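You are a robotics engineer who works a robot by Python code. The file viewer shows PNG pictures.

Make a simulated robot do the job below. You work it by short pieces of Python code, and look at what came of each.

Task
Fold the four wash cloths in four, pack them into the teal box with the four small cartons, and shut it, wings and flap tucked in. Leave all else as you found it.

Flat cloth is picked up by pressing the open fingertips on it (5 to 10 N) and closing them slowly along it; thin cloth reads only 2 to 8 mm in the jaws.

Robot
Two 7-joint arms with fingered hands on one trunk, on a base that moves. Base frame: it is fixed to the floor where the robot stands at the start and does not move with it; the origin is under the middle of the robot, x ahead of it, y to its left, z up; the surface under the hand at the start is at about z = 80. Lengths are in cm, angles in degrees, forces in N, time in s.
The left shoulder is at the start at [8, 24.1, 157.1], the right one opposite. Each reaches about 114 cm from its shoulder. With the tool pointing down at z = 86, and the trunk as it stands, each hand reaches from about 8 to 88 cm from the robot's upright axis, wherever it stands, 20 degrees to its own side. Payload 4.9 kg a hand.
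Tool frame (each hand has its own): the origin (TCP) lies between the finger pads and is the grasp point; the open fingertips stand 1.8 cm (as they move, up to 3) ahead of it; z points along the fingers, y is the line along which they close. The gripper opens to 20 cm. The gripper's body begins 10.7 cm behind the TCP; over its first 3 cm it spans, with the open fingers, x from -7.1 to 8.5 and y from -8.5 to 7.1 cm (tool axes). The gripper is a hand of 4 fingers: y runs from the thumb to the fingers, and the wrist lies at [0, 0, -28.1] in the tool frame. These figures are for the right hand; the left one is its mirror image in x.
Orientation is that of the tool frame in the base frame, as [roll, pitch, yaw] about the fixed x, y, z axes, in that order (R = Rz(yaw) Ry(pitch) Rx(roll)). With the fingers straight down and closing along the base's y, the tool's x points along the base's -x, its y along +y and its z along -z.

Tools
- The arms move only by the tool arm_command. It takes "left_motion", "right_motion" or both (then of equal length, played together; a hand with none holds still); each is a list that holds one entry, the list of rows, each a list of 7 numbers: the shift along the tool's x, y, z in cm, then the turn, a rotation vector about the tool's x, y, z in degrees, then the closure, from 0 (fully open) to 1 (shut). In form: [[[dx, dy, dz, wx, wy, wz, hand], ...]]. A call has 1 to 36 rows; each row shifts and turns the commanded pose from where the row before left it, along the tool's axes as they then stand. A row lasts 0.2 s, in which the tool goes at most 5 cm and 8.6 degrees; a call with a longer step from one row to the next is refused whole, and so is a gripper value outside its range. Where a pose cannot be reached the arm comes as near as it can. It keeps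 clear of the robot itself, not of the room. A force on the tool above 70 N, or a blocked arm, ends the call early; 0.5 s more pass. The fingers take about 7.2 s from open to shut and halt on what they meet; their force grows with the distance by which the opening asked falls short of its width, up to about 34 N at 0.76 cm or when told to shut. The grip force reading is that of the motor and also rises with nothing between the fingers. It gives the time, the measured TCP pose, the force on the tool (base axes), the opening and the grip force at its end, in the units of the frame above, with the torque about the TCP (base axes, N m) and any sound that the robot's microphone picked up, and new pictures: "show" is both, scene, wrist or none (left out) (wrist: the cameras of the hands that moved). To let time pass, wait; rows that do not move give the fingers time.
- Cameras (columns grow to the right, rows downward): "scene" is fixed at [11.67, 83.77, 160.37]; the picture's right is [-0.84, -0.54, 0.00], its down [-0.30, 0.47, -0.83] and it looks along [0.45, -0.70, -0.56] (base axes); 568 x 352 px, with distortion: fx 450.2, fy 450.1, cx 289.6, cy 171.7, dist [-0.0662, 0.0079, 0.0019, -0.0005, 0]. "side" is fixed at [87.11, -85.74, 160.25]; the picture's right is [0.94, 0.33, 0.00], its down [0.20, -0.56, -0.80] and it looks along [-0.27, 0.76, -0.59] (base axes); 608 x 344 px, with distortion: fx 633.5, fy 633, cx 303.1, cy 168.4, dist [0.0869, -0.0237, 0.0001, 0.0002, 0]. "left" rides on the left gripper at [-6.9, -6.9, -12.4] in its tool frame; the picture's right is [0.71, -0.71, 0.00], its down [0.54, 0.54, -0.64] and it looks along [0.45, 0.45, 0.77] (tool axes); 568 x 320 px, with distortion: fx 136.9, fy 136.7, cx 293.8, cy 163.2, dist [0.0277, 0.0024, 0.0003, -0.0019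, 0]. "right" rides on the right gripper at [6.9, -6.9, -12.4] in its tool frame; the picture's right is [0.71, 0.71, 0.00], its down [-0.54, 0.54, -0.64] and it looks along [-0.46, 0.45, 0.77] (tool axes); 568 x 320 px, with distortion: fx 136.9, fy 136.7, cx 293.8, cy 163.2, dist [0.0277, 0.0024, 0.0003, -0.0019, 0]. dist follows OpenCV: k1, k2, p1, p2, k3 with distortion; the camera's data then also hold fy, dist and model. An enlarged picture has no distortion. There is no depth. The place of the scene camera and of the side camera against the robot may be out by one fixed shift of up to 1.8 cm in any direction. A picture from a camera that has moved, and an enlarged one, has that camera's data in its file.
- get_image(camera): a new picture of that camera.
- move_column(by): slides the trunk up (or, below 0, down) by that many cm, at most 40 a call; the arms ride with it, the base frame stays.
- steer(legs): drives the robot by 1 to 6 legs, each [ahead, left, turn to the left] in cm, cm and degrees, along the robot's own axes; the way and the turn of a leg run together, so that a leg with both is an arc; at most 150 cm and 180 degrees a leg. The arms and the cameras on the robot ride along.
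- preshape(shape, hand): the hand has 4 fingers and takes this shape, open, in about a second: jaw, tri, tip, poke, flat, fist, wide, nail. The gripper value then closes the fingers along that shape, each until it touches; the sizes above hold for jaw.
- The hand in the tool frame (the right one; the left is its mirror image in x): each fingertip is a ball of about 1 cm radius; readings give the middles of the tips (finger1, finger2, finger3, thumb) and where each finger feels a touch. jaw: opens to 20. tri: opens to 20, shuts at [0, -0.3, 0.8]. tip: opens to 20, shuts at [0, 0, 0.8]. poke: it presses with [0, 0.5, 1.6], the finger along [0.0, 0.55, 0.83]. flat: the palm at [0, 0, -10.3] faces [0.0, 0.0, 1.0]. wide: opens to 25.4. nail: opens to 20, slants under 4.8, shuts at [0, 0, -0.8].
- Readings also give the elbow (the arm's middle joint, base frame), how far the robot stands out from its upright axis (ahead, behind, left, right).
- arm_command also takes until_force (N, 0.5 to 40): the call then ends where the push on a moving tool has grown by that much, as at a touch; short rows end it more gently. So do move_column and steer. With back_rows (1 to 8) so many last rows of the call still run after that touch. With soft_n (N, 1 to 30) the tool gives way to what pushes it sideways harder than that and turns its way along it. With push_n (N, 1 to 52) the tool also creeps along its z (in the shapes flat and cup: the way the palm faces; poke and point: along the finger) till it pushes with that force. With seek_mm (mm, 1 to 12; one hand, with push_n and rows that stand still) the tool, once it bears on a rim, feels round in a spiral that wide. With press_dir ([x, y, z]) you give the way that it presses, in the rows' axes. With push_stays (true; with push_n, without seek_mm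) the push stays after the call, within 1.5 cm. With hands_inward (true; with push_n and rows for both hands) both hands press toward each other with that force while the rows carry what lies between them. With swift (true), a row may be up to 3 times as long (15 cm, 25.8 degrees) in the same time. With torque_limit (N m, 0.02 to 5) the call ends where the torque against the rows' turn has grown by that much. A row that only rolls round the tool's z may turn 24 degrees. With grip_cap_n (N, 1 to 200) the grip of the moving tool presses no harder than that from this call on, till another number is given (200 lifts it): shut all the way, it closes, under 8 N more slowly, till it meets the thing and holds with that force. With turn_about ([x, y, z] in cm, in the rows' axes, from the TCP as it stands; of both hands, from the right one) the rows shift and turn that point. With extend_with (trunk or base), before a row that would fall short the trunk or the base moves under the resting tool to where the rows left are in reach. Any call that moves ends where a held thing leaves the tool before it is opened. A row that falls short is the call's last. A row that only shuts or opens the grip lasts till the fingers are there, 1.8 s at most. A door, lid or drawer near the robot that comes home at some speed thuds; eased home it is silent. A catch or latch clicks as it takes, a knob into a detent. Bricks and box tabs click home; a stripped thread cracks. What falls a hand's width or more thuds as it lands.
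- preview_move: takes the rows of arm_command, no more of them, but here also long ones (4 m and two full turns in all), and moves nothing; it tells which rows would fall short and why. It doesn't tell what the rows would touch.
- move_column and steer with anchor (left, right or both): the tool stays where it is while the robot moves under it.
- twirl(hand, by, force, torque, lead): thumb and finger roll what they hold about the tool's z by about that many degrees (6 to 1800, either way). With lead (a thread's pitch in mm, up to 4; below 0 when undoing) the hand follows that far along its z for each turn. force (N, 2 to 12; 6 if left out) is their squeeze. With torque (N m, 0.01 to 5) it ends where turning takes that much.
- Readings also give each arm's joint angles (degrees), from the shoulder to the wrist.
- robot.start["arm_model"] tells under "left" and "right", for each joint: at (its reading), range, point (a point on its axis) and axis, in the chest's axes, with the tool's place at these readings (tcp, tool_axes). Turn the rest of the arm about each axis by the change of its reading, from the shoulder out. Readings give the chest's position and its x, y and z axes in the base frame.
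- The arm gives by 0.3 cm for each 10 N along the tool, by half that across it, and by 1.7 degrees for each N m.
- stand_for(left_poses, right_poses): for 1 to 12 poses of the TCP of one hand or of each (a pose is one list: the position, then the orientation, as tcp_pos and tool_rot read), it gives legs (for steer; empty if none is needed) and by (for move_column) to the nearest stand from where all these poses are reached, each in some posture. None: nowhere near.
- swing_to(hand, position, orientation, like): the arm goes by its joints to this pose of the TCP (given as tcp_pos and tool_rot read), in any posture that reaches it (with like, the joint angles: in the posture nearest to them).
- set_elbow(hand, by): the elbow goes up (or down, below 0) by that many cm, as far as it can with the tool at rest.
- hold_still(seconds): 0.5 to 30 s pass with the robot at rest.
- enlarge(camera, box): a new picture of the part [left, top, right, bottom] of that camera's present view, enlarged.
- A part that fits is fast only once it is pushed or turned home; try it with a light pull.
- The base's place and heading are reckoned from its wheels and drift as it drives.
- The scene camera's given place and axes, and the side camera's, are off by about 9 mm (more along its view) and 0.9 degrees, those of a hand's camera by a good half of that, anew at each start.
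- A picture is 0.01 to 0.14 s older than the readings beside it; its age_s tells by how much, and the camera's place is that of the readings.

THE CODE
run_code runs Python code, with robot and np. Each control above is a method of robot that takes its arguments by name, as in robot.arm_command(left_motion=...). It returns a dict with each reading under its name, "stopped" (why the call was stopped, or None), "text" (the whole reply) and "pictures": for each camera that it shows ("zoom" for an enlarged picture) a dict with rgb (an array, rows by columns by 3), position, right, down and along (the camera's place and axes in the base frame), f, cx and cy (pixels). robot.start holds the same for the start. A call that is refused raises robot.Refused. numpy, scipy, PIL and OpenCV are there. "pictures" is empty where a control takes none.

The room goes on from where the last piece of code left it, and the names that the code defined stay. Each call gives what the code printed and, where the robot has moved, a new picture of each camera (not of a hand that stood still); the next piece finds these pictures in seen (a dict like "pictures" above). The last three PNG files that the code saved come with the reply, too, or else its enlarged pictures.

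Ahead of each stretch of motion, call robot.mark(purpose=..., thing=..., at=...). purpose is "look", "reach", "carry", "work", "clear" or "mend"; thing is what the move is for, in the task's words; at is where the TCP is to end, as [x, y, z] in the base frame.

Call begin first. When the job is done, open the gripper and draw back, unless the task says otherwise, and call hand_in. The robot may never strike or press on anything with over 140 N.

Request:
begin()

```text
The code runs in /workdir/runs/start0.
t: 0.0
left_tcp_pos: [66.72, 28.48, 102.7]
left_tool_rot: [180.0, -0.1, -180.0]
left_ft_force: [0.0, 0.0, 0.0]
left_wrist_torque: [0.0, 0.0, 0.0]
left_width: 19.99
left_gripper_force: 0.1
left_shape: jaw
left_fingertips: [[-11.01, -0.03, 0.81], [0.0, 11.0, 0.78], [11.0, -0.01, 0.73], [-0.01, -11.04, 0.81]]
left_joint angles: [-9.8, 21.2, 18.3, 95.7, -7.2, -115.5, 79.6]
left_elbow: [27.8, 22.0, 116.9]
right_tcp_pos: [67.6, -28.41, 98.71]
right_tool_rot: [179.9, -0.1, 180.0]
right_ft_force: [0.0, 0.0, 0.0]
right_wrist_torque: [0.0, 0.0, 0.0]
right_width: 19.99
right_gripper_force: 0.1
right_shape: jaw
right_fingertips: [[10.84, -0.08, 0.82], [0.05, 10.83, 0.77], [-10.91, -0.02, 0.87], [0.0, -10.95, 0.72]]
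right_joint angles: [52.6, 41.1, -77.5, 90.6, 40.4, -98.5, -61.7]
right_elbow: [29.5, -45.5, 124.0]
trunk travel left (down, up): [-58.9, 25.1]
robot x, y, heading: [-0.28, 0.42, -0.1]
stands out: [80.0, 30.0, 40.0, 55.0]
chest position: [0.68, -0.11, 157.12]
chest axes: [[1.0, -0.0001, -0.0043], [0.0001, 1.0, 0.0007], [0.0043, -0.0007, 1.0]]
at 0 s; pictures: scene, right, left, side
```

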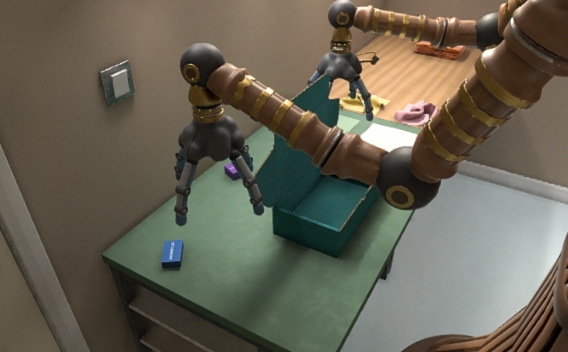

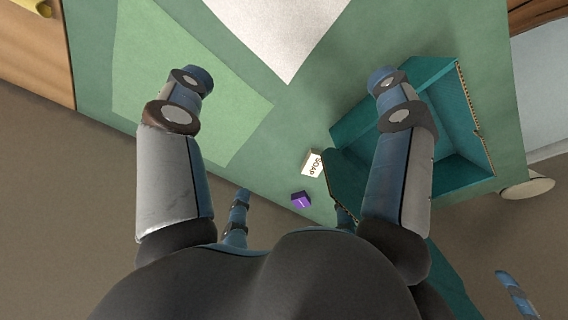

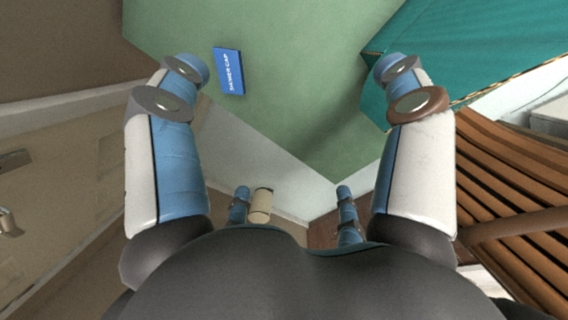

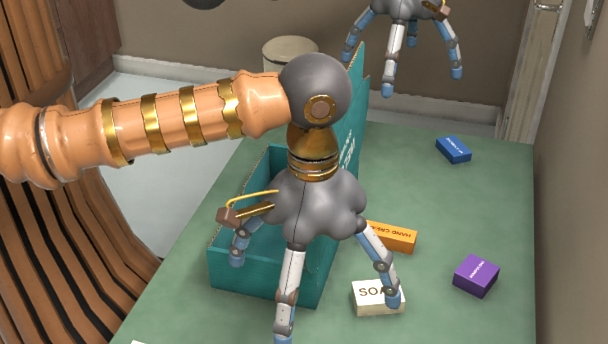

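```python
import numpy as np, cv2, json
from PIL import Image
print(robot.start.keys())
for k,v in robot.start['pictures'].items():
    print(k,{a:b for a,b in v.items() if a!='rgb'})
print(robot.start['arm_model'])
def save(rgb,name,s=1):
    im=Image.fromarray(np.asarray(rgb).astype(np.uint8))
    if s!=1: im=im.resize((int(im.width*s),int(im.height*s)),Image.LANCZOS)
    im.save(name)
r=robot.enlarge(camera='scene',box=[230,50,450,270]); save(r['pictures']['zoom']['rgb'],'a.png')
print({a:b for a,b in r['pictures']['zoom'].items() if a!='rgb'}, r['pictures']['zoom']['rgb'].shape)
r=robot.enlarge(camera='scene',box=[300,20,500,170]); save(r['pictures']['zoom']['rgb'],'b.png')
r=robot.enlarge(camera='right',box=[0,0,568,320]); save(r['pictures']['zoom']['rgb'],'c.png')
```

```text
dict_keys(['stopped', 'text', 't', 'left_tcp_pos', 'left_tool_rot', 'left_ft_force', 'left_wrist_torque', 'left_width', 'left_gripper_force', 'left_shape', 'left_fingertips', 'left_joint angles', 'left_elbow', 'right_tcp_pos', 'right_tool_rot', 'right_ft_force', 'right_wrist_torque', 'right_width', 'right_gripper_force', 'right_shape', 'right_fingertips', 'right_joint angles', 'right_elbow', 'trunk travel left (down, up)', 'robot x, y, heading', 'stands out', 'chest position', 'chest axes', 'pictures', 'arm_model'])
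scene {'position': array([ 11.67,  83.77, 160.37]), 'right': array([-0.8391, -0.5439,  0.    ]), 'down': array([-0.3022,  0.4663, -0.8314]), 'along': array([ 0.4522, -0.6977, -0.5556]), 'f': 450.2, 'cx': 289.6, 'cy': 171.7, 'fy': 450.1, 'dist': array([-0.0662,  0.0079,  0.0019, -0.0005,  0.    ]), 'model': 'radial', 'age_s': 0.072}
right {'position': array([ 60.66, -35.28, 111.12]), 'right': array([-0.7082,  0.706 ,  0.0022]), 'down': array([0.5414, 0.5411, 0.6435]), 'along': array([ 0.4532,  0.4569, -0.7654]), 'f': 136.9, 'cx': 293.8, 'cy': 163.2, 'fy': 136.7, 'dist': array([ 0.0277,  0.0024,  0.0003, -0.0019,  0.    ]), 'model': 'radial', 'age_s': 0.067}
left {'position': array([ 73.66,  21.59, 115.11]), 'right': array([-7.052e-01, -7.090e-01,  1.000e-04]), 'down': array([-0.5424,  0.5395,  0.644 ]), 'along': array([-0.4567,  0.4541, -0.765 ]), 'f': 136.9, 'cx': 293.8, 'cy': 163.2, 'fy': 136.7, 'dist': array([ 0.0277,  0.0024,  0.0003, -0.0019,  0.    ]), 'model': 'radial', 'age_s': 0.089}
side {'position': array([ 87.11, -85.74, 160.25]), 'right': array([0.9425, 0.3341, 0.    ]), 'down': array([ 0.1984, -0.5598, -0.8045]), 'along': array([-0.2688,  0.7583, -0.5939]), 'f': 633.5, 'cx': 303.1, 'cy': 168.4, 'fy': 633.0, 'dist': array([ 0.0869, -0.0237,  0.0001,  0.0002,  0.    ]), 'model': 'radial', 'age_s': 0.08}
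{'left': {'at': [-9.82, 21.19, 18.33, 95.67, -7.17, -115.52, 79.58], 'range': [[-107.0, 107.0], [-66.0, 124.0], [-147.0, 147.0], [2.0, 147.0], [-164.0, 164.0], [-115.0, 115.0], [-172.0, 172.0]], 'point': [[7.27, 24.21, 11.06], [7.32, 24.21, 0.03], [12.15, 23.37, -12.46], [27.26, 22.08, -40.16], [40.8, 24.06, -38.07], [65.61, 28.68, -25.8], [65.67, 28.67, -32.8]], 'axis': [[-0.0043, 0.0007, 1.0], [-0.1706, -0.9853, 0.0], [-0.3602, 0.0623, 0.9308], [0.1266, -0.9853, 0.115], [-0.8841, -0.1646, -0.4373], [0.1817, -0.9834, 0.0028], [-0.0076, 0.0014, 1.0]], 'slides': [False, False, False, False, False, False, False], 'tcp': [65.83, 28.64, -53.87], 'tool_axes': [[-1.0, -0.0009, -0.0076], [-0.0009, 1.0, -0.0014], [0.0076, -0.0014, -1.0]]}, 'right': {'at': [52.64, 41.1, -77.52, 90.61, 40.41, -98.46, -61.7], 'range': [[-107.0, 107.0], [-66.0, 124.0], [-147.0, 147.0], [2.0, 147.0], [-164.0, 164.0], [-115.0, 115.0], [-172.0, 172.0]], 'point': [[7.27, -23.97, 11.09], [7.32, -23.98, 0.06], [12.71, -31.0, -10.02], [28.92, -45.45, -32.94], [42.12, -41.41, -34.02], [66.54, -28.25, -29.71], [66.59, -28.25, -36.7]], 'axis': [[0.0043, -0.0007, -1.0], [-0.7948, -0.6068, -0.003], [0.4022, -0.523, -0.7515], [0.2719, -0.7155, 0.6435], [0.8699, 0.4687, 0.1535], [0.4738, -0.8806, 0.0039], [0.0076, -0.0004, -1.0]], 'slides': [False, False, False, False, False, False, False], 'tcp': [66.75, -28.26, -57.78], 'tool_axes': [[-1.0, 0.0004, -0.0076], [0.0004, 1.0, -0.0004], [0.0076, -0.0004, -1.0]]}}
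{'position': array([ 11.67,  83.77, 160.37]), 'right': array([-0.8391, -0.5439,  0.    ]), 'down': array([-0.3022,  0.4663, -0.8314]), 'along': array([ 0.4522, -0.6977, -0.5556]), 'f': 708.8, 'cx': 202.9, 'cy': 194.6, 'age_s': 0.072} (351, 568, 3)
at 0 s; pictures: a.png, b.png, c.png
```

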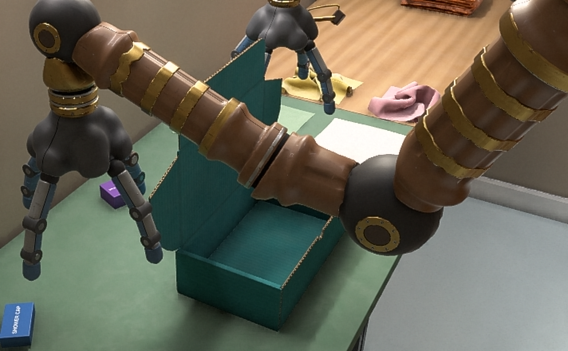

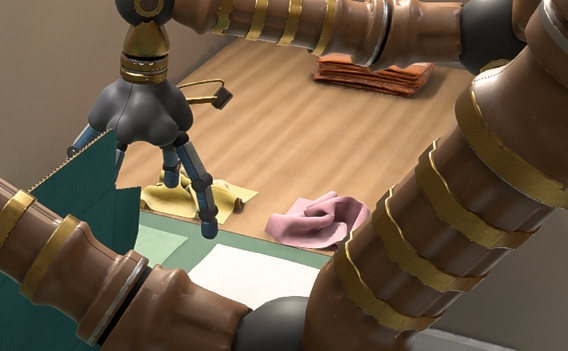

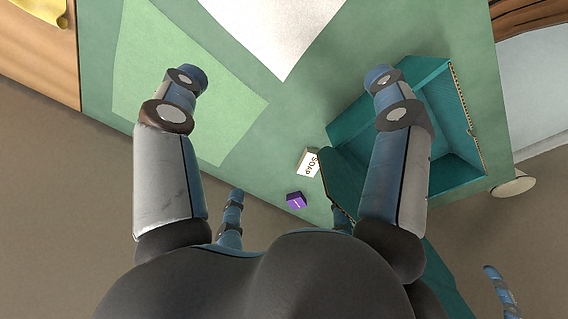

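```python
def zoom(cam,box,name=None,s=2):
    r=robot.enlarge(camera=cam,box=box); p=r['pictures']['zoom']
    if name: save(p['rgb'],name,s)
    return p
z1=zoom('scene',[330,80,450,160],'a.png')
z2=zoom('scene',[240,60,400,270],'b.png')
z3=zoom('side',[180,30,520,344],'c.png')
```

```text
at 0 s; pictures: a.png, b.png, c.png
```

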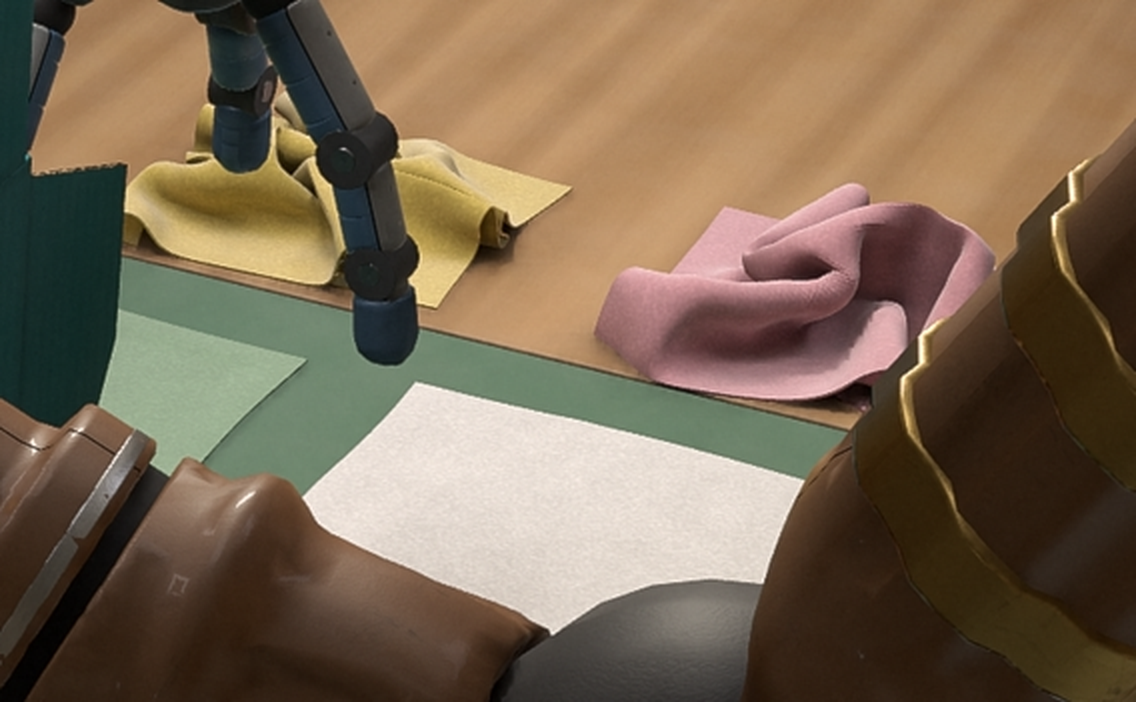

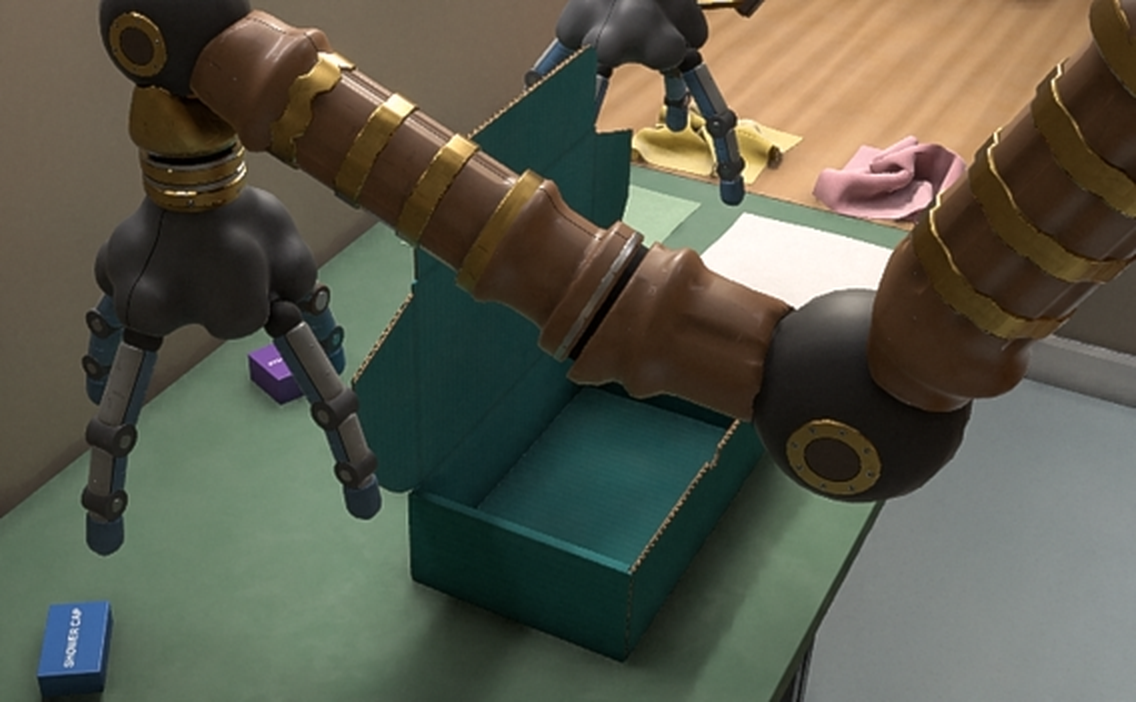

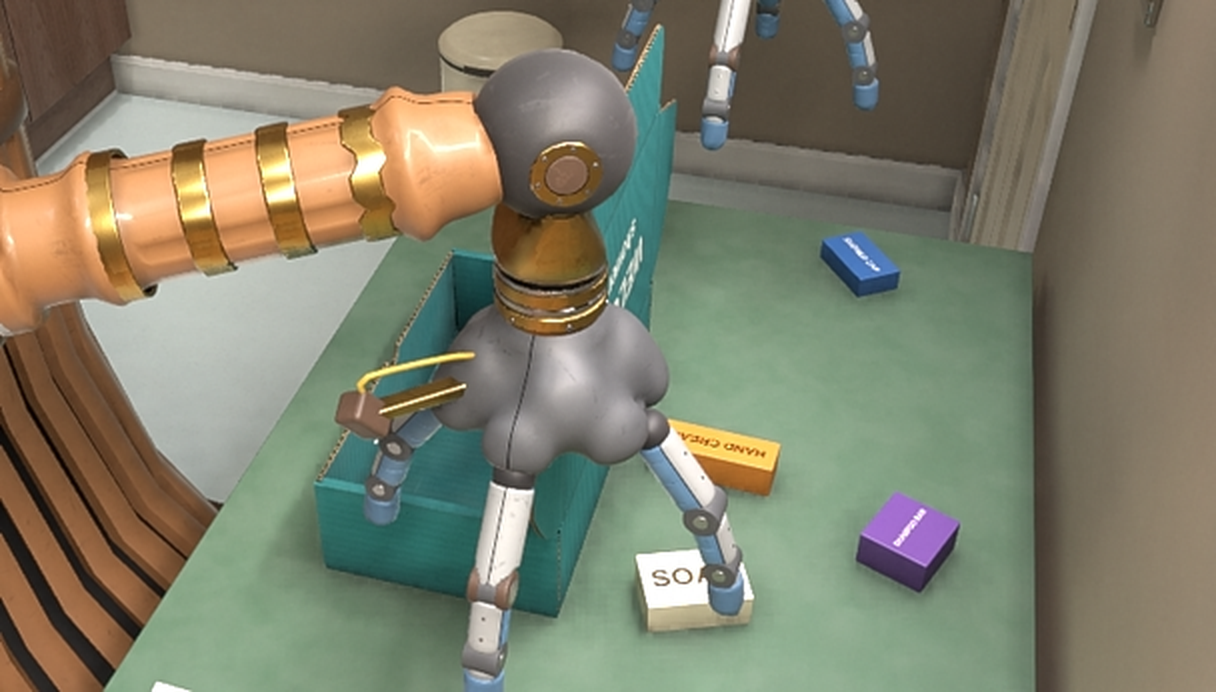

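```python
from scipy.spatial.transform import Rotation as Rot
def ray(p,u,v):
    f=p['f']; fy=p.get('fy',f)
    if 'dist' in p and p['dist'] is not None:
        K=np.array([[f,0,p['cx']],[0,fy,p['cy']],[0,0,1.]])
        x,y=cv2.undistortPoints(np.array([[[u,v]]],float),K,np.array(p['dist'],float))[0,0]
    else: x,y=(u-p['cx'])/f,(v-p['cy'])/fy
    d=x*np.array(p['right'])+y*np.array(p['down'])+np.array(p['along'])
    return np.array(p['position'],float),d/np.linalg.norm(d)
def onz(p,u,v,z=80,s=1):
    o,d=ray(p,(u+.5)/s-.5,(v+.5)/s-.5); return o+d*(z-o[2])/d[2]
def proj(p,X,s=1):
    X=np.atleast_2d(np.array(X,float))-np.array(p['position'])
    c=np.stack([X@p['right'],X@p['down'],X@p['along']],1)
    f=p['f']; fy=p.get('fy',f)
    K=np.array([[f,0,p['cx']],[0,fy,p['cy']],[0,0,1.]])
    uv=cv2.projectPoints(c,np.zeros(3),np.zeros(3),K,np.array(p.get('dist',np.zeros(5)),float))[0][:,0]
    return (uv+.5)*s-.5
def tri(*obs):
    A=np.zeros((3,3));b=np.zeros(3);R=[]
    for p,u,v,s in obs:
        o,d=ray(p,(u+.5)/s-.5,(v+.5)/s-.5); M=np.eye(3)-np.outer(d,d);A+=M;b+=M@o;R.append((o,M))
    X=np.linalg.solve(A,b); return X,[float(np.linalg.norm(M@(X-o))) for o,M in R]
np.set_printoptions(precision=2,suppress=True,linewidth=150)
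S0=robot.start['pictures']
for n,(u,v) in dict(boxLF=(626,660),boxLB=(413,580),whiteA=(745,213),greenA=(700,203),showercap=(40,697)).items(): print(n,onz(z2,u,v,80,2))
for n,(u,v) in dict(boxRF=(325,567),boxRB=(557,615),white=(155,684),soap=(648,631),soap2=(750,623),tabBL=(1032,254),tabB=(1035,680),tabF=(120,690),tabF2=(400,238)).items(): print(n,onz(z3,u,v,80,2))
print('top LF',tri((z2,632,573,2),(z3,454,251,2)))
print('flap top L', tri((z2,594,45,2),(z3,660,25,2)))
def ortho(p,x0,x1,y0,y1,z=80,res=8):
    # top view: up = +x, left = +y
    xs=np.arange(x1,x0,-1/res); ys=np.arange(y1,y0,-1/res)
    X,Y=np.meshgrid(xs,ys,indexing='ij')
    P=np.stack([X.ravel(),Y.ravel(),np.full(X.size,z)],1)
    D=P-np.array(p['position']); c=np.stack([D@p['right'],D@p['down'],D@p['along']],1)
    ok=c[:,2]>0.5
    x=c[:,0]/np.maximum(c[:,2],.5); y=c[:,1]/np.maximum(c[:,2],.5)
    k=np.array(p.get('dist',np.zeros(5)),float); r2=x*x+y*y
    g=1+k[0]*r2+k[1]*r2*r2+k[4]*r2**3
    xd=x*g+2*k[2]*x*y+k[3]*(r2+2*x*x); yd=y*g+k[2]*(r2+2*y*y)+2*k[3]*x*y
    u=xd*p['f']+p['cx']; v=yd*p.get('fy',p['f'])+p['cy']
    u[~ok]=-10; u[r2>9]=-10
    im=cv2.remap(np.asarray(p['rgb']).astype(np.uint8),u.reshape(X.shape).astype(np.float32),v.reshape(X.shape).astype(np.float32),cv2.INTER_CUBIC)
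    return im
def grid(im,x0,x1,y0,y1,res=8,step=10):
    im=im.copy()
    ov=im.copy()
    for x in np.arange(np.ceil(x0/step)*step,x1+.01,step):
        r=int(round((x1-x)*res)); cv2.line(ov,(0,r),(im.shape[1],r),(255,0,0),1)
    for y in np.arange(np.ceil(y0/step)*step,y1+.01,step):
        c=int(round((y1-y)*res)); cv2.line(ov,(c,0),(c,im.shape[0]),(255,0,0),1)
    im=cv2.addWeighted(im,.65,ov,.35,0)
    for x in np.arange(np.ceil(x0/step)*step,x1+.01,step):
        r=int(round((x1-x)*res)); cv2.putText(im,f'{x:g}',(2,r-2),0,.45,(255,255,0),1)
    for y in np.arange(np.ceil(y0/step)*step,y1+.01,step):
        c=int(round((y1-y)*res)); cv2.putText(im,f'{y:g}',(c+2,12),0,.45,(255,255,0),1)
    return im
def top(p,x0,x1,y0,y1,name,z=80,res=8,step=10):
    im=grid(ortho(p,x0,x1,y0,y1,z,res),x0,x1,y0,y1,res,step)
    if name: Image.fromarray(im).save(name)
    return im
top(S0['scene'],10,110,-170,60,'a.png',res=5)
top(S0['right'],10,110,-110,30,'b.png',res=7)
top(S0['side'],10,110,-50,60,'c.png',res=7)
```

```text
boxLF [45.93  8.76 80.  ]
boxLB [64.51 10.09 80.  ]
whiteA [ 68.32 -62.95  80.  ]
greenA [ 73.78 -62.41  80.  ]
showercap [80.16 35.48 80.  ]
boxRF [ 47.31 -20.46  80.  ]
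boxRB [ 65.66 -19.03  80.  ]
white [ 40.93 -34.49  80.  ]
soap [ 72.43 -18.24  80.  ]
soap2 [ 79.32 -15.    80.  ]
tabBL [95.93 42.06 80.  ]
tabB [ 99.45 -13.38  80.  ]
tabF [ 38.89 -35.77  80.  ]
tabF2 [34.33 23.32 80.  ]
top LF (array([45.8 ,  9.88, 89.58]), [0.2653715108498064, 0.26537151084980043])
flap top L (array([ 64.04,  -7.36, 120.85]), [3.973126082220935, 3.973126082220981])
at 0 s; pictures: a.png, b.png, c.png
```

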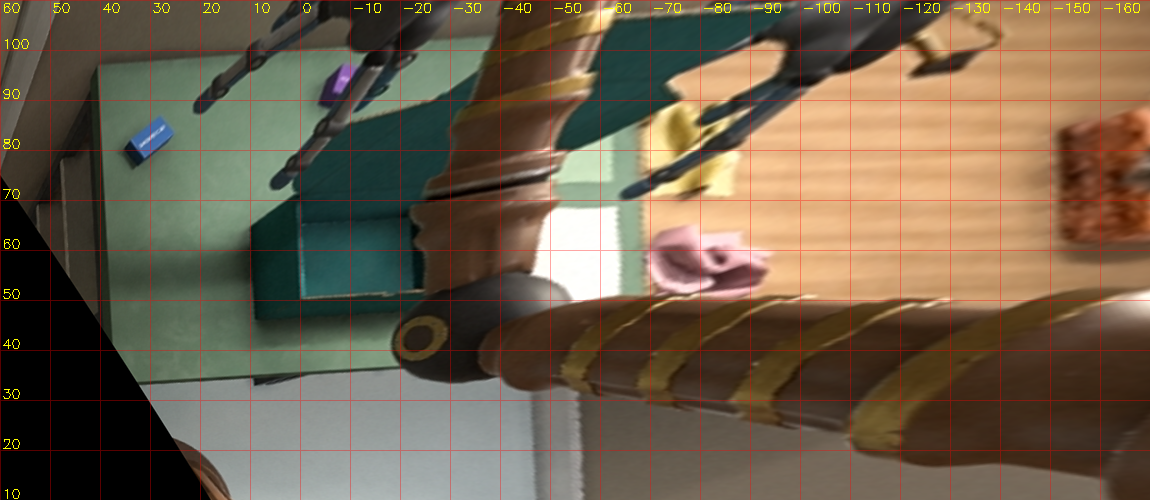

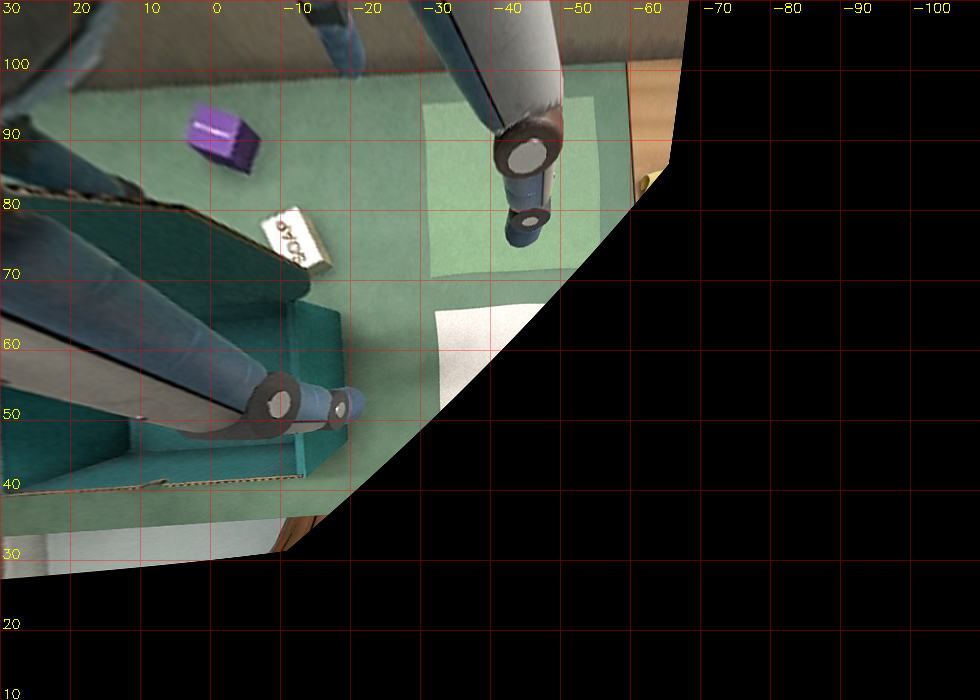

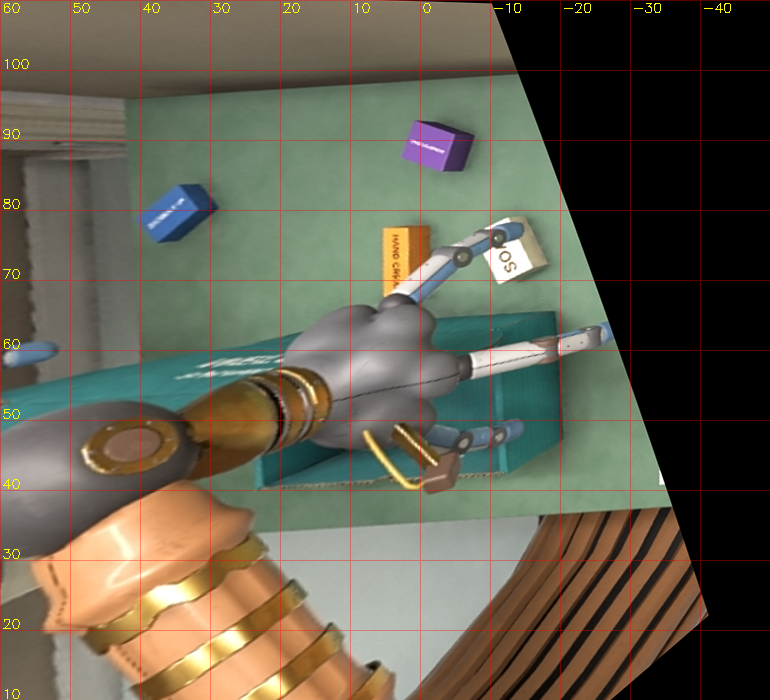

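```python
zl=zoom('left',[330,0,568,160],'a.png')
zr=zoom('right',[300,30,568,320],'b.png')
zs=zoom('side',[300,0,480,120],'c.png')
print(zl['f'],zr['f'],zs['f'])
```

```text
283.5 155.3 1833.5
at 0 s; pictures: a.png, b.png, c.png
```

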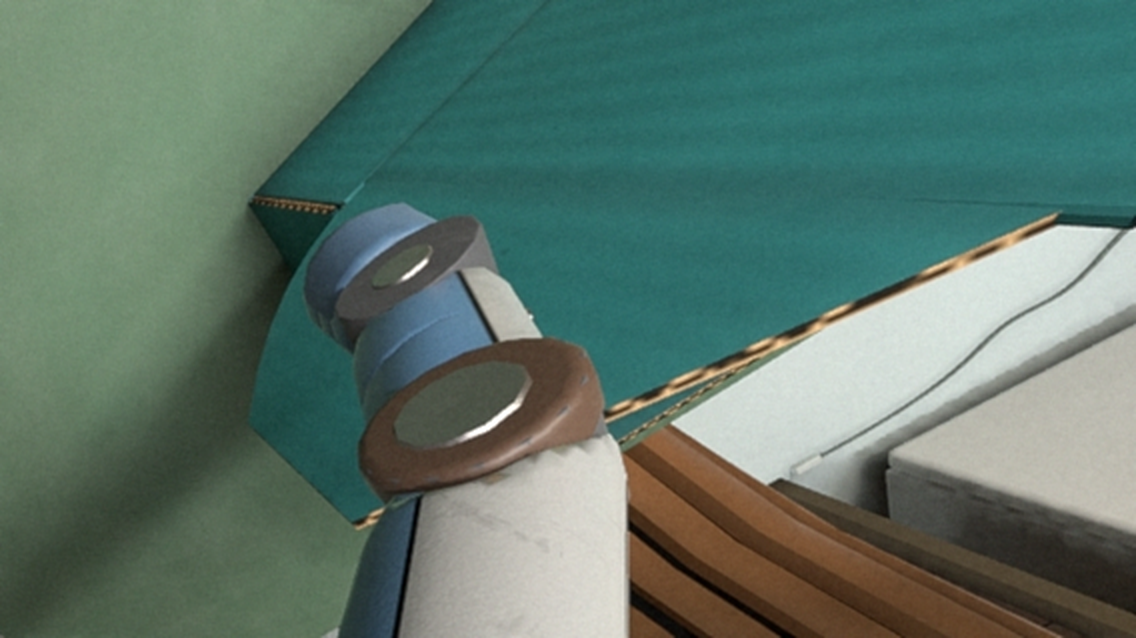

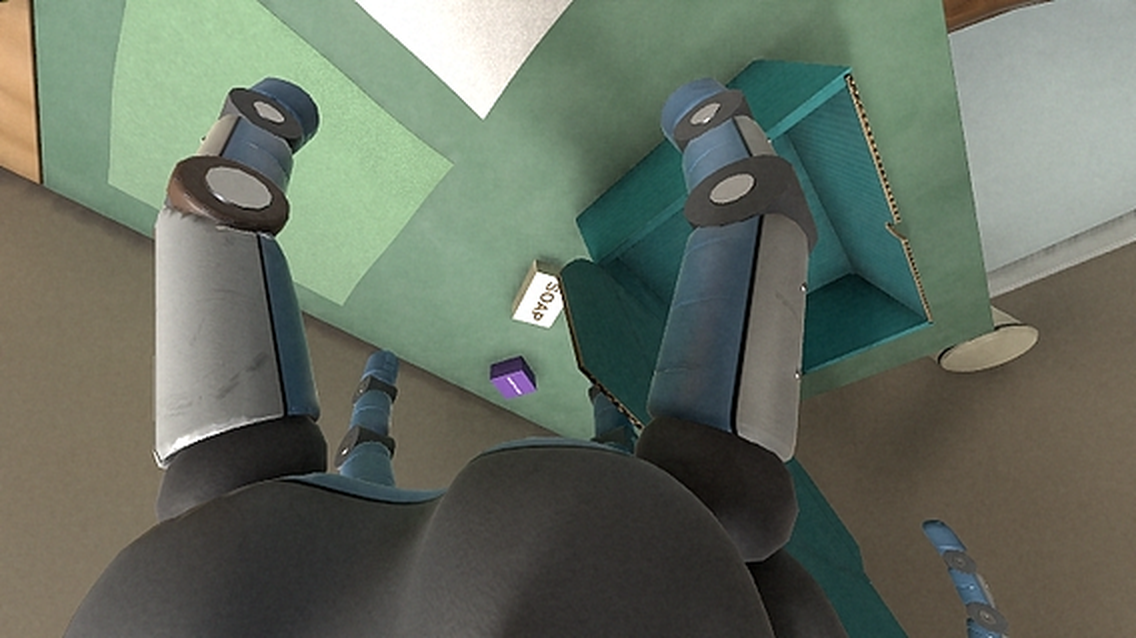

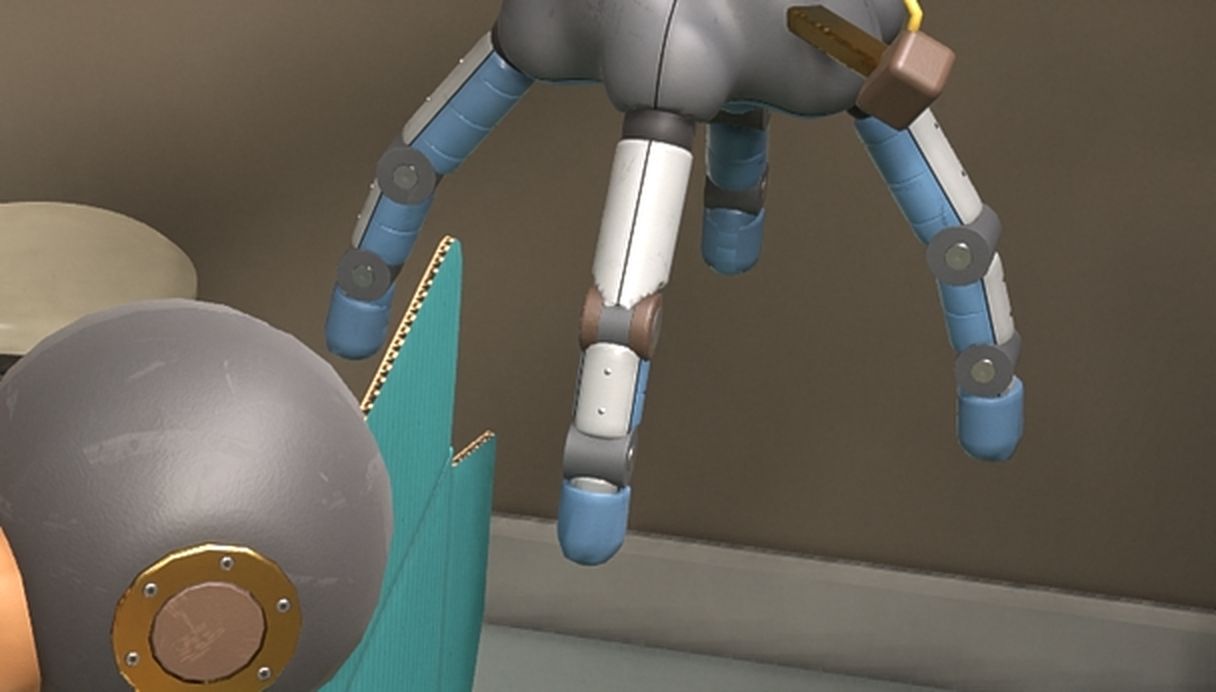

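```python
print('Lwing top outer',tri((z2,355,380,2),(zs,492,433,2)))
print('Lwing top inner',tri((z2,414,290,2),(zs,455,464,2)),tri((z2,414,290,2),(zs,455,464,2),(zl,1058,218,2)))
print('Lwing top outer 3',tri((z2,355,380,2),(zs,492,433,2)), proj(zl,tri((z2,355,380,2),(zs,492,433,2))[0],2))
print('box LB bottom',tri((z2,413,580,2),(zl,252,203,2)))
print('box LB top',tri((z2,411,493,2),(zl,338,208,2)))
print('box RF top',tri((z3,318,483,2),(zr,850,68,2)))
print('box RF bot',tri((z3,325,567,2),(zr,757,59,2)))
print('box RB bot',tri((z3,557,615,2),(zr,576,219,2)))
print('box LF top',tri((z3,454,251,2),(zr,931,323,2),(z2,632,573,2)))
# left fingertip check
for nm,(u,v),X in [('Lthumb',(593,540),[66.72,28.48-11.04,102.7-.8]),('f2',(732,250),[66.72,39.48,101.9]),('f1',(991,437),[77.7,28.48,101.9]),('f3',(358,335),[55.7,28.48,101.9])]:
    print(nm,(u,v),proj(zs,X,2),proj(z2,X,2))
for X in [[67.6,-28.41-10.95,97.9],[67.6-10.84,-28.41,97.9],[67.6+10.9,-28.41,97.9]]: print(proj(z3,X,2),proj(z1,X,2))
```

```text
Lwing top outer (array([ 63.53,  17.62, 104.01]), [0.03332439941005649, 0.033324399410045384])
Lwing top inner (array([ 64.16,   9.75, 107.01]), [0.13283778750842912, 0.1328377875084182]) (array([ 63.67,  11.18, 106.56]), [1.2078569824656806, 0.3844092467105106, 1.0860258764881268])
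Lwing top outer 3 (array([ 63.53,  17.62, 104.01]), [0.03332439941005649, 0.033324399410045384]) [[480.93 460.97]]
box LB bottom (array([63.58, 12.75, 81.85]), [0.8939758270967718, 0.8939758270967795])
box LB top (array([63.68, 12.61, 90.19]), [0.9758460536432308, 0.9758460536432225])
box RF top (array([ 46.35, -18.62,  87.11]), [0.1977554150162073, 0.1977554150161988])
box RF bot (array([ 45.71, -17.95,  76.93]), [0.06423496605350006, 0.06423496605350616])
box RB bot (array([ 65.46, -17.99,  79.01]), [0.19252586525053764, 0.19252586525051865])
box LF top (array([45.81,  9.93, 89.64]), [0.2374607407670109, 0.10787858145642552, 0.3041209244455367])
Lthumb (593, 540) [[581.46 509.88]] [[320.44 389.76]]
f2 (732, 250) [[722.88 231.93]] [[ 92.39 566.15]]
f1 (991, 437) [[976.56 411.5 ]] [[ 91.42 417.24]]
f3 (358, 335) [[350.81 313.58]] [[353.33 530.97]]
[[476.74 673.42]] [[226.09 207.34]]
[[379.67 495.95]] [[367.85 395.61]]
[[715.95 582.4 ]] [[-173.84  245.25]]
at 0 s; pictures: none, as the robot has not moved
```

```python
ST=dict(robot.start); LOG=[]
def upd(r):
    ST.update({k:v for k,v in r.items() if k!='pictures'}); return r
def pose(h):
    return np.array(ST[h+'_tcp_pos'],float),Rot.from_euler('xyz',ST[h+'_tool_rot'],degrees=True)
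CL={'left':0.,'right':0.}
def ori(az,lean_az=0,lean=0):
    # tool y points to azimuth az; fingers lean by 'lean' deg toward azimuth lean_az
    a=np.radians(az); y=np.array([np.cos(a),np.sin(a),0]); z=np.array([0,0,-1.]); x=np.cross(y,z)
    R=Rot.from_matrix(np.stack([x,y,z],1))
    b=np.radians(lean_az); d=np.array([np.cos(b),np.sin(b),0])
    return Rot.from_rotvec(np.cross(z,d)*np.radians(lean))*R
def cw(w): return float(np.clip(1-w/20,0,1))
def build(paths,v=4.,w=7.5,dc=1/30.,smooth=True,nmin=1):
    # paths: hand -> list of (pos|None, rot|None, closure|None); same number of waypoints
    hs=list(paths); K=len(paths[hs[0]]); W={}
    for h in hs:
        p,R=pose(h); c=CL[h]; W[h]=[(p,R,c)]
        for q in paths[h]:
            q=list(q)+[None]*(3-len(q))
            p=p if q[0] is None else np.array(q[0],float); R=R if q[1] is None else q[1]; c=c if q[2] is None else q[2]
            W[h].append((p,R,c))
    vs=v if np.ndim(v) else [v]*K
    T=[0]
    for k in range(K):
        t=1e-3
        for h in hs:
            a,b=W[h][k],W[h][k+1]
            t=max(t,np.linalg.norm(b[0]-a[0])/vs[k],np.degrees((a[1].inv()*b[1]).magnitude())/w,abs(b[2]-a[2])/dc)
        T.append(T[-1]+t)
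    n=max(nmin,int(np.ceil(T[-1]-1e-6)))
    ts=np.linspace(0,T[-1],n+1)
    if smooth and n>=3:
        st=np.r_[.5,np.ones(n-1),.5]; ts=np.r_[0,np.cumsum(st)]/st.sum()*T[-1]
    out={}
    for h in hs:
        seq=[]
        for t in ts:
            k=min(np.searchsorted(T,t,side='right')-1,K-1); s=min(1,(t-T[k])/(T[k+1]-T[k]))
            a,b=W[h][k],W[h][k+1]
            seq.append((a[0]+s*(b[0]-a[0]),a[1]*Rot.from_rotvec(s*(a[1].inv()*b[1]).as_rotvec()),a[2]+s*(b[2]-a[2])))
        rows=[]
        for a,b in zip(seq[:-1],seq[1:]):
            rows.append([*map(float,a[1].inv().apply(b[0]-a[0])),*map(float,np.degrees((a[1].inv()*b[1]).as_rotvec())),float(np.clip(b[2],0,1))])
        out[h]=rows
    return out
def rep(r,hs=('left','right')):
    print('t',r['t'],'stopped:',r['stopped'])
    for h in hs:
        print(' ',h,r[h+'_tcp_pos'],r[h+'_tool_rot'],'F',r[h+'_ft_force'],'w',r[h+'_width'],'g',r[h+'_gripper_force'],'q',r[h+'_joint angles'])
    known=('t:','left_','right_','trunk','robot x','stands','chest','at ')
    for l in r['text'].split('\n'):
        if not l.startswith(known) or 'touch' in l: print('  >',l)
def run(rows,quiet=False,**kw):
    hs=list(rows); n=len(rows[hs[0]])
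    for i in range(0,n,36):
        r=upd(robot.arm_command(**{h+'_motion':[rows[h][i:i+36]] for h in hs},**kw))
        for h in hs: CL[h]=rows[h][i:i+36][-1][6]
        if r['stopped']: break
    if not quiet or r['stopped']: rep(r,hs)
    return r
def go(L=None,R=None,v=4.,w=7.5,dc=1/30.,smooth=True,nmin=1,preview=False,quiet=False,**kw):
    paths={}
    if L: paths['left']=L
    if R: paths['right']=R
    rows=build(paths,v,w,dc,smooth,nmin)
    if preview:
        if len(next(iter(rows.values())))>36: rows=build(paths,v*3 if not np.ndim(v) else [a*3 for a in v],w*3,1,False)
        r=robot.preview_move(**{h+'_motion':[rows[h]] for h in rows}); print(r['text']); return r
    return run(rows,quiet,**kw)
print(ori(90).as_euler('xyz',degrees=True))
robot.mark(purpose='reach',thing='white wash cloth',at=[52,-45,102])
r=go(L=[([60,31,104],),([46,20,106],)],R=[([69,-38,101],),([64,-46,103],)])
r=upd(robot.preshape(shape='tip',hand='right')); print(r['text'])
```

```text
[180.   0. 180.]
t 3.1 stopped: None
  left [45.84, 19.93, 106.14] [179.9, 0.0, -179.9] F [3.3, 2.7, -1.4] w 19.99 g 0.1 q [-84.2, 45.6, 106.5, 130.0, -45.6, -107.0, 44.6]
  right [63.77, -46.08, 103.1] [179.9, -0.1, 179.9] F [0.1, -0.5, -1.5] w 19.99 g 0.0 q [69.8, 44.8, -77.3, 94.0, 44.5, -101.6, -76.0]
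  > left_touch: [-, -, -, [0.63, -11.91, 0.6]]
  > left joints allow a turn about the tool's z of: [220.0, -170.0]
  > right joints allow a turn about the tool's z of: [280.0, -110.0]
t: 4.0
left_tcp_pos: [45.84, 19.94, 106.14]
left_tool_rot: [179.9, -0.1, -179.9]
left_ft_force: [2.9, 2.7, -1.4]
left_wrist_torque: [-0.56, 0.49, -0.03]
left_width: 19.99
left_gripper_force: 0.0
left_shape: jaw
left_fingertips: [[-11.01, -0.03, 0.81], [0.0, 11.0, 0.78], [11.0, -0.01, 0.73], [-0.01, -10.93, 0.81]]
left_joint angles: [-84.2, 45.6, 106.5, 129.9, -45.6, -107.1, 44.6]
left_elbow: [15.1, -6.5, 124.9]
right_tcp_pos: [63.79, -46.06, 103.1]
right_tool_rot: [179.9, -0.1, 180.0]
right_ft_force: [0.3, -0.4, -1.6]
right_wrist_torque: [0.16, 0.23, 0.04]
right_width: 19.99
right_gripper_force: 0.0
right_shape: tip
right_fingertips: [[14.07, 0.04, -0.79], [0.05, 10.83, 0.77], [-14.18, -0.07, -0.85], [0.0, -10.95, 0.72]]
right_joint angles: [69.8, 44.8, -77.3, 93.9, 44.5, -101.6, -76.1]
right_elbow: [22.9, -52.9, 126.0]
trunk travel left (down, up): [-58.9, 25.1]
robot x, y, heading: [-0.28, 0.42, -0.1]
stands out: [79.0, 30.0, 33.0, 62.0]
chest position: [0.51, -0.36, 157.09]
chest axes: [[1.0, -0.0001, -0.0033], [0.0001, 1.0, 0.0023], [0.0033, -0.0023, 1.0]]
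at 4 s; pictures: scene, right, left, side
```

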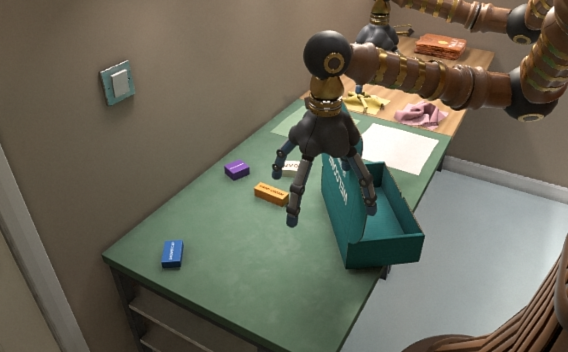

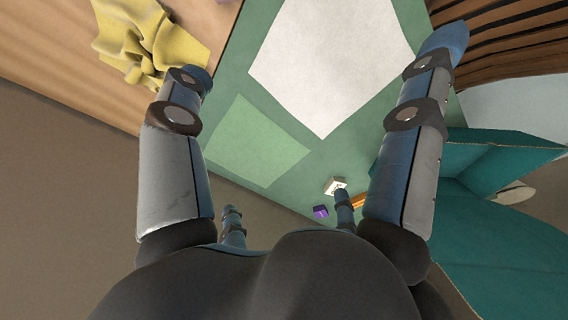

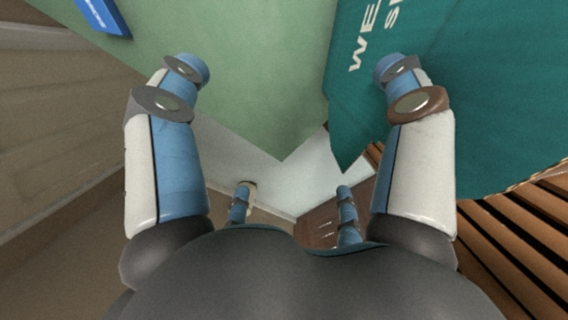

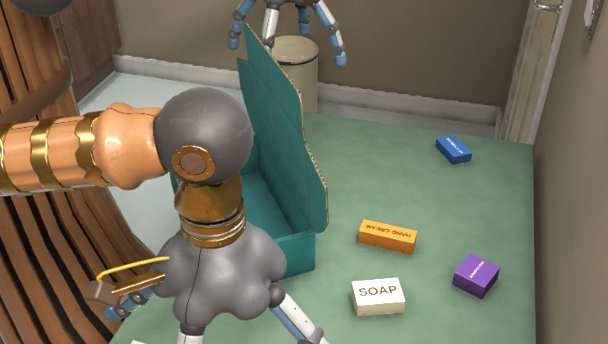

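```python
S1=dict(seen)
z2=zoom('scene',[280,110,440,290],'a.png')
z3=zoom('side',[150,10,400,300],'b.png')
top(S1['scene'],10,110,-90,50,'c.png',res=7)
```

```text
at 4 s; pictures: a.png, b.png, c.png
```

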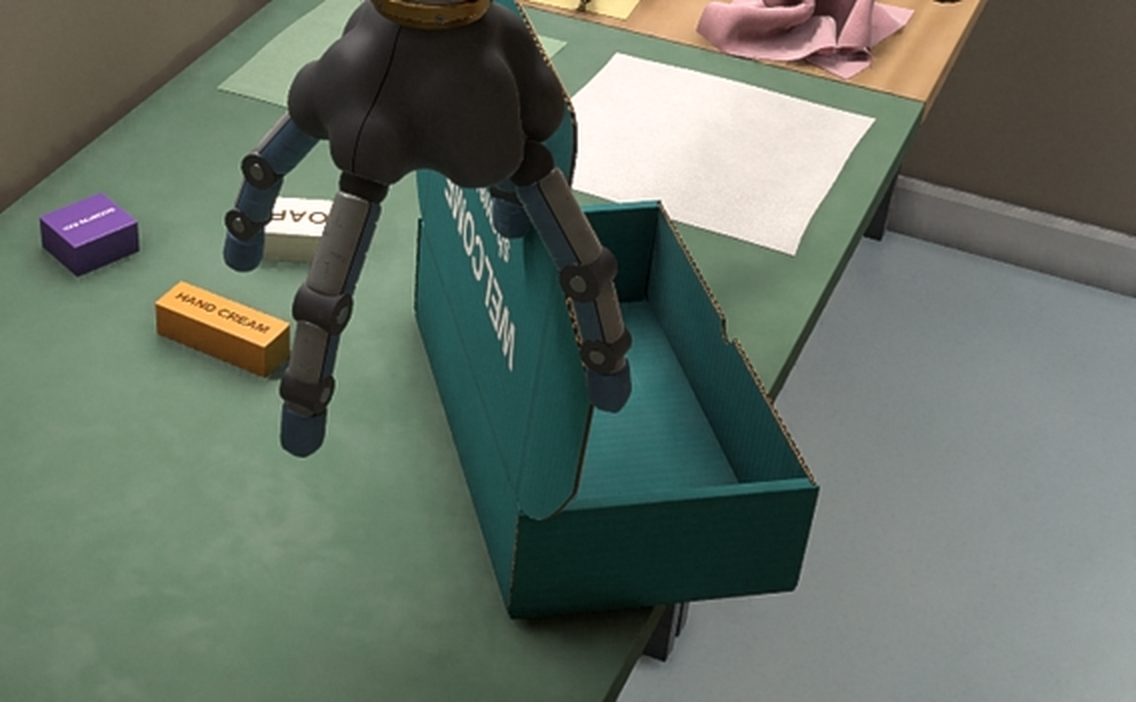

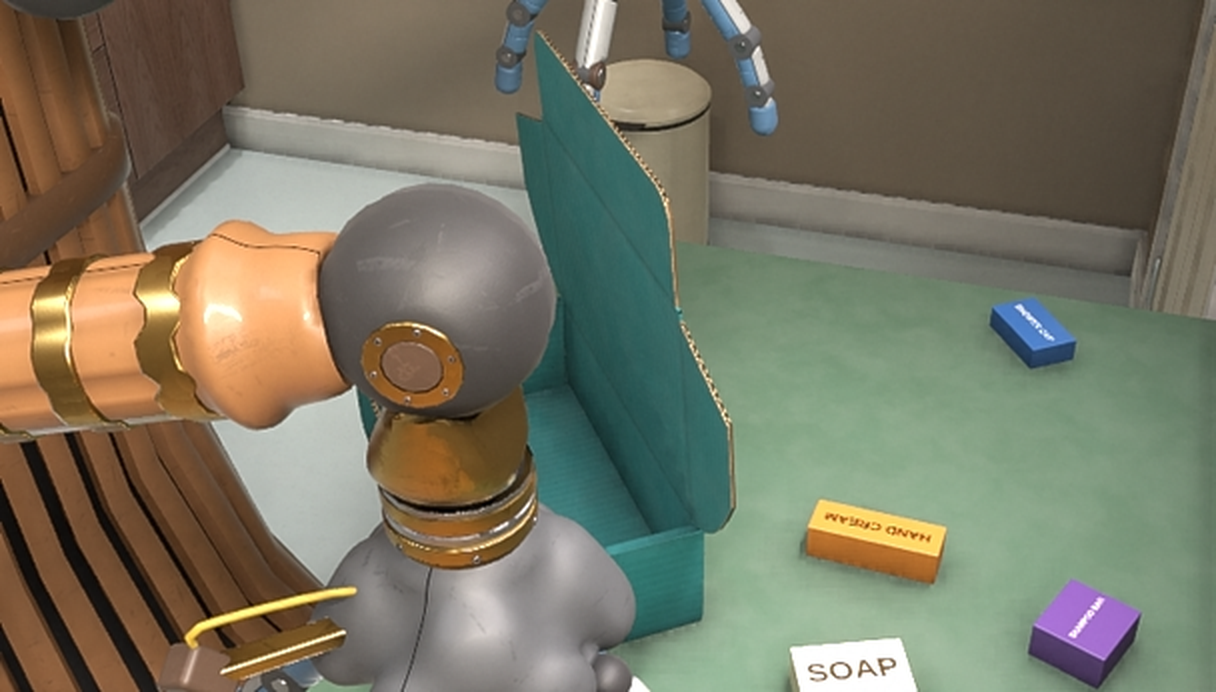

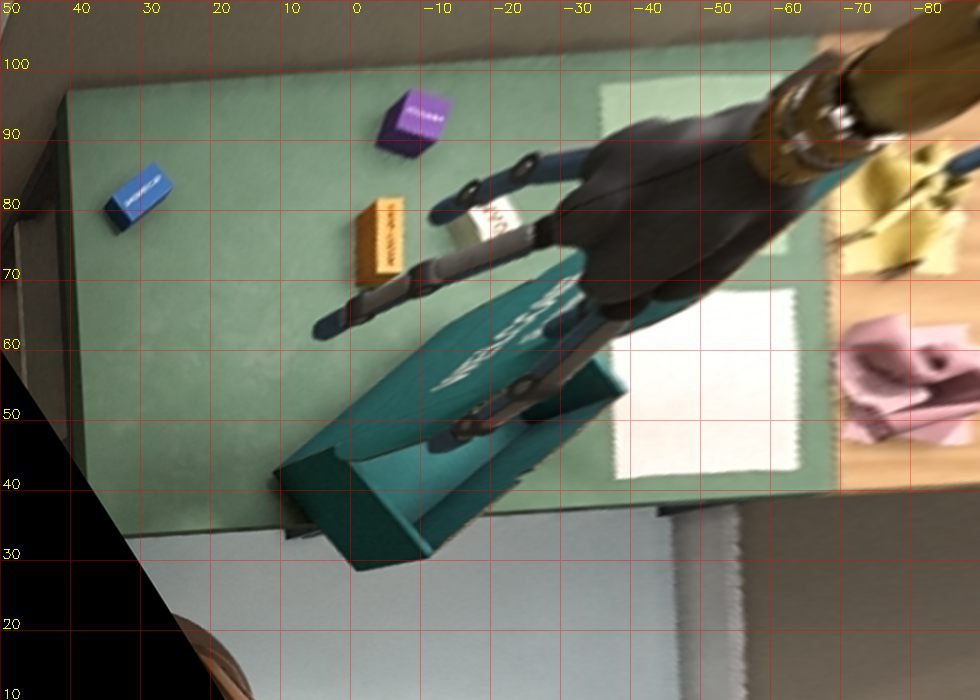

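```python
from scipy.optimize import least_squares
def tips(h,st=None):
    st=st or ST
    R=Rot.from_euler('xyz',st[h+'_tool_rot'],degrees=True); return np.array(st[h+'_tcp_pos'])+R.apply(st[h+'_fingertips'])
def corr(p,x):
    q=dict(p); R=Rot.from_rotvec(np.radians(x[3:6])); q['position']=np.array(p['position'])+x[:3]
    for k in('right','down','along'): q[k]=R.apply(p[k])
    return q
z2o=zoom('scene',[240,60,400,270]); z3o=zoom('side',[180,30,520,344])
L0,R0,L1=tips('left',robot.start),tips('right',robot.start),tips('left')
OBS={'scene':[(z2o,104,537,L0[1]),(z2o,363,500,L0[2]),(z1,241,147,R0[3]),(z1,385,337,R0[0]),(z2,241,253,L1[0]),(z2,303,436,L1[1]),(z2,608,391,L1[2])],
'side':[(zs,593,535,L0[3]),(zs,732,248,L0[1]),(zs,991,433,L0[0]),(zs,358,332,L0[2]),(z3o,381,506,R0[0]),(z3o,727,598,R0[2]),(z3,509,79,L1[2]),(z3,678,44,L1[1]),(z3,763,120,L1[0])]}
# shared points (scene, side): table-level ones flagged
SH=[((z2o,632,573),(z3o,454,251),0),((z2o,355,380),(zs,492,433),0),((z2o,414,290),(zs,455,464),0),
    ((z2,78,276),(z3,1030,652),1),((z2,138,252),(z3,1103,686),-1)]
SH=SH[:3]
def res(x):
    c={'scene':x[:6],'side':x[6:12]}; out=[]
    for k in OBS:
        for p,u,v,X in OBS[k]: out+=list((proj(corr(p,c[k]),X,2)[0]-[u,v])/(2*p['f'])*1000/1.5)
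        out+=list(c[k][:3]/1.2)+list(c[k][3:]/.7)
    for a,b,_ in SH:
        out+=list(np.array(tri((corr(a[0],c['scene']),a[1],a[2],2),(corr(b[0],c['side']),b[1],b[2],2))[1])/.2)
    return np.array(out)
s=least_squares(res,np.zeros(12)+1e-3); print(s.x,np.abs(s.fun).max()); print(s.fun)
CAL={'scene':s.x[:6],'side':s.x[6:]}
def C(p,cam): return corr(p,CAL[cam])
a,b=C(z2o,'scene'),C(z3o,'side')
print('old LF top',tri((a,632,573,2),(b,454,251,2)))
for z in (79,80,81):
    print(z,'LF bot',onz(a,626,660,z,2),'LB',onz(a,413,580,z,2),'RF',onz(b,325,567,z,2),'RB',onz(b,557,615,z,2))
a,b=C(z2,'scene'),C(z3,'side')
print('white corner',tri((a,795,255,2),(C(z3o,'side'),155,684,2)))
print('table corner',tri((C(S0['scene'],'scene'),103,256,1),(C(z3o,'side'),1032,254,2)))
print('now LB',onz(a,510,617,80,2),'LF',onz(a,796,590,80,2),'RB',onz(a,416,313,80,2),onz(b,703,620,80,2),'RFtop',onz(a,661,202,89.5,2),'LFtop',onz(a,818,484,89.5,2))
```

```text
[-0.39  0.82  0.1   0.62  0.38  0.23 -1.25  0.7  -0.71  0.41 -0.26 -0.17] 1.2017950501299433
[-0.19  0.06 -0.78  0.96  0.31  0.16 -0.12 -0.19  1.2   0.41  0.07 -0.83  0.39 -0.25 -0.32  0.69  0.08  0.89  0.54  0.32  0.22 -1.15  0.15  0.18
  0.05 -0.1   0.29 -0.8   0.62  0.74 -0.85 -0.42  0.04 -0.19  0.11  1.05  0.48  0.53 -1.04  0.58 -0.59  0.58 -0.37 -0.24  0.76  0.76  0.06  0.06
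  0.35  0.35]
old LF top (array([45.  , 11.84, 88.93]), [0.151839344602765, 0.15183934460277343])
79 LF bot [45.33 10.54 79.  ] LB [63.86 12.03 79.  ] RF [ 46.33 -18.6   79.  ] RB [ 64.8  -17.14  79.  ]
80 LF bot [44.91 11.45 80.  ] LB [63.21 12.93 80.  ] RF [ 46.82 -19.42  80.  ] RB [ 65.06 -17.98  80.  ]
81 LF bot [44.49 12.36 81.  ] LB [62.57 13.82 81.  ] RF [ 47.31 -20.25  81.  ] RB [ 65.32 -18.82  81.  ]
white corner (array([ 40.45, -33.61,  80.19]), [0.1653312082646944, 0.16533120826470607])
table corner (array([95.04, 43.24, 79.87]), [0.5206951293504876, 0.5206951293504908])
now LB [41.54 13.73 80.  ] LF [27.44  1.78 80.  ] RB [ 62.15 -10.46  80.  ] [62.14 -9.72 80.  ] RFtop [ 47.72 -21.22  89.5 ] LFtop [27.45  2.43 89.5 ]
at 4 s; pictures: 016_zoom.png, 017_zoom.png
```

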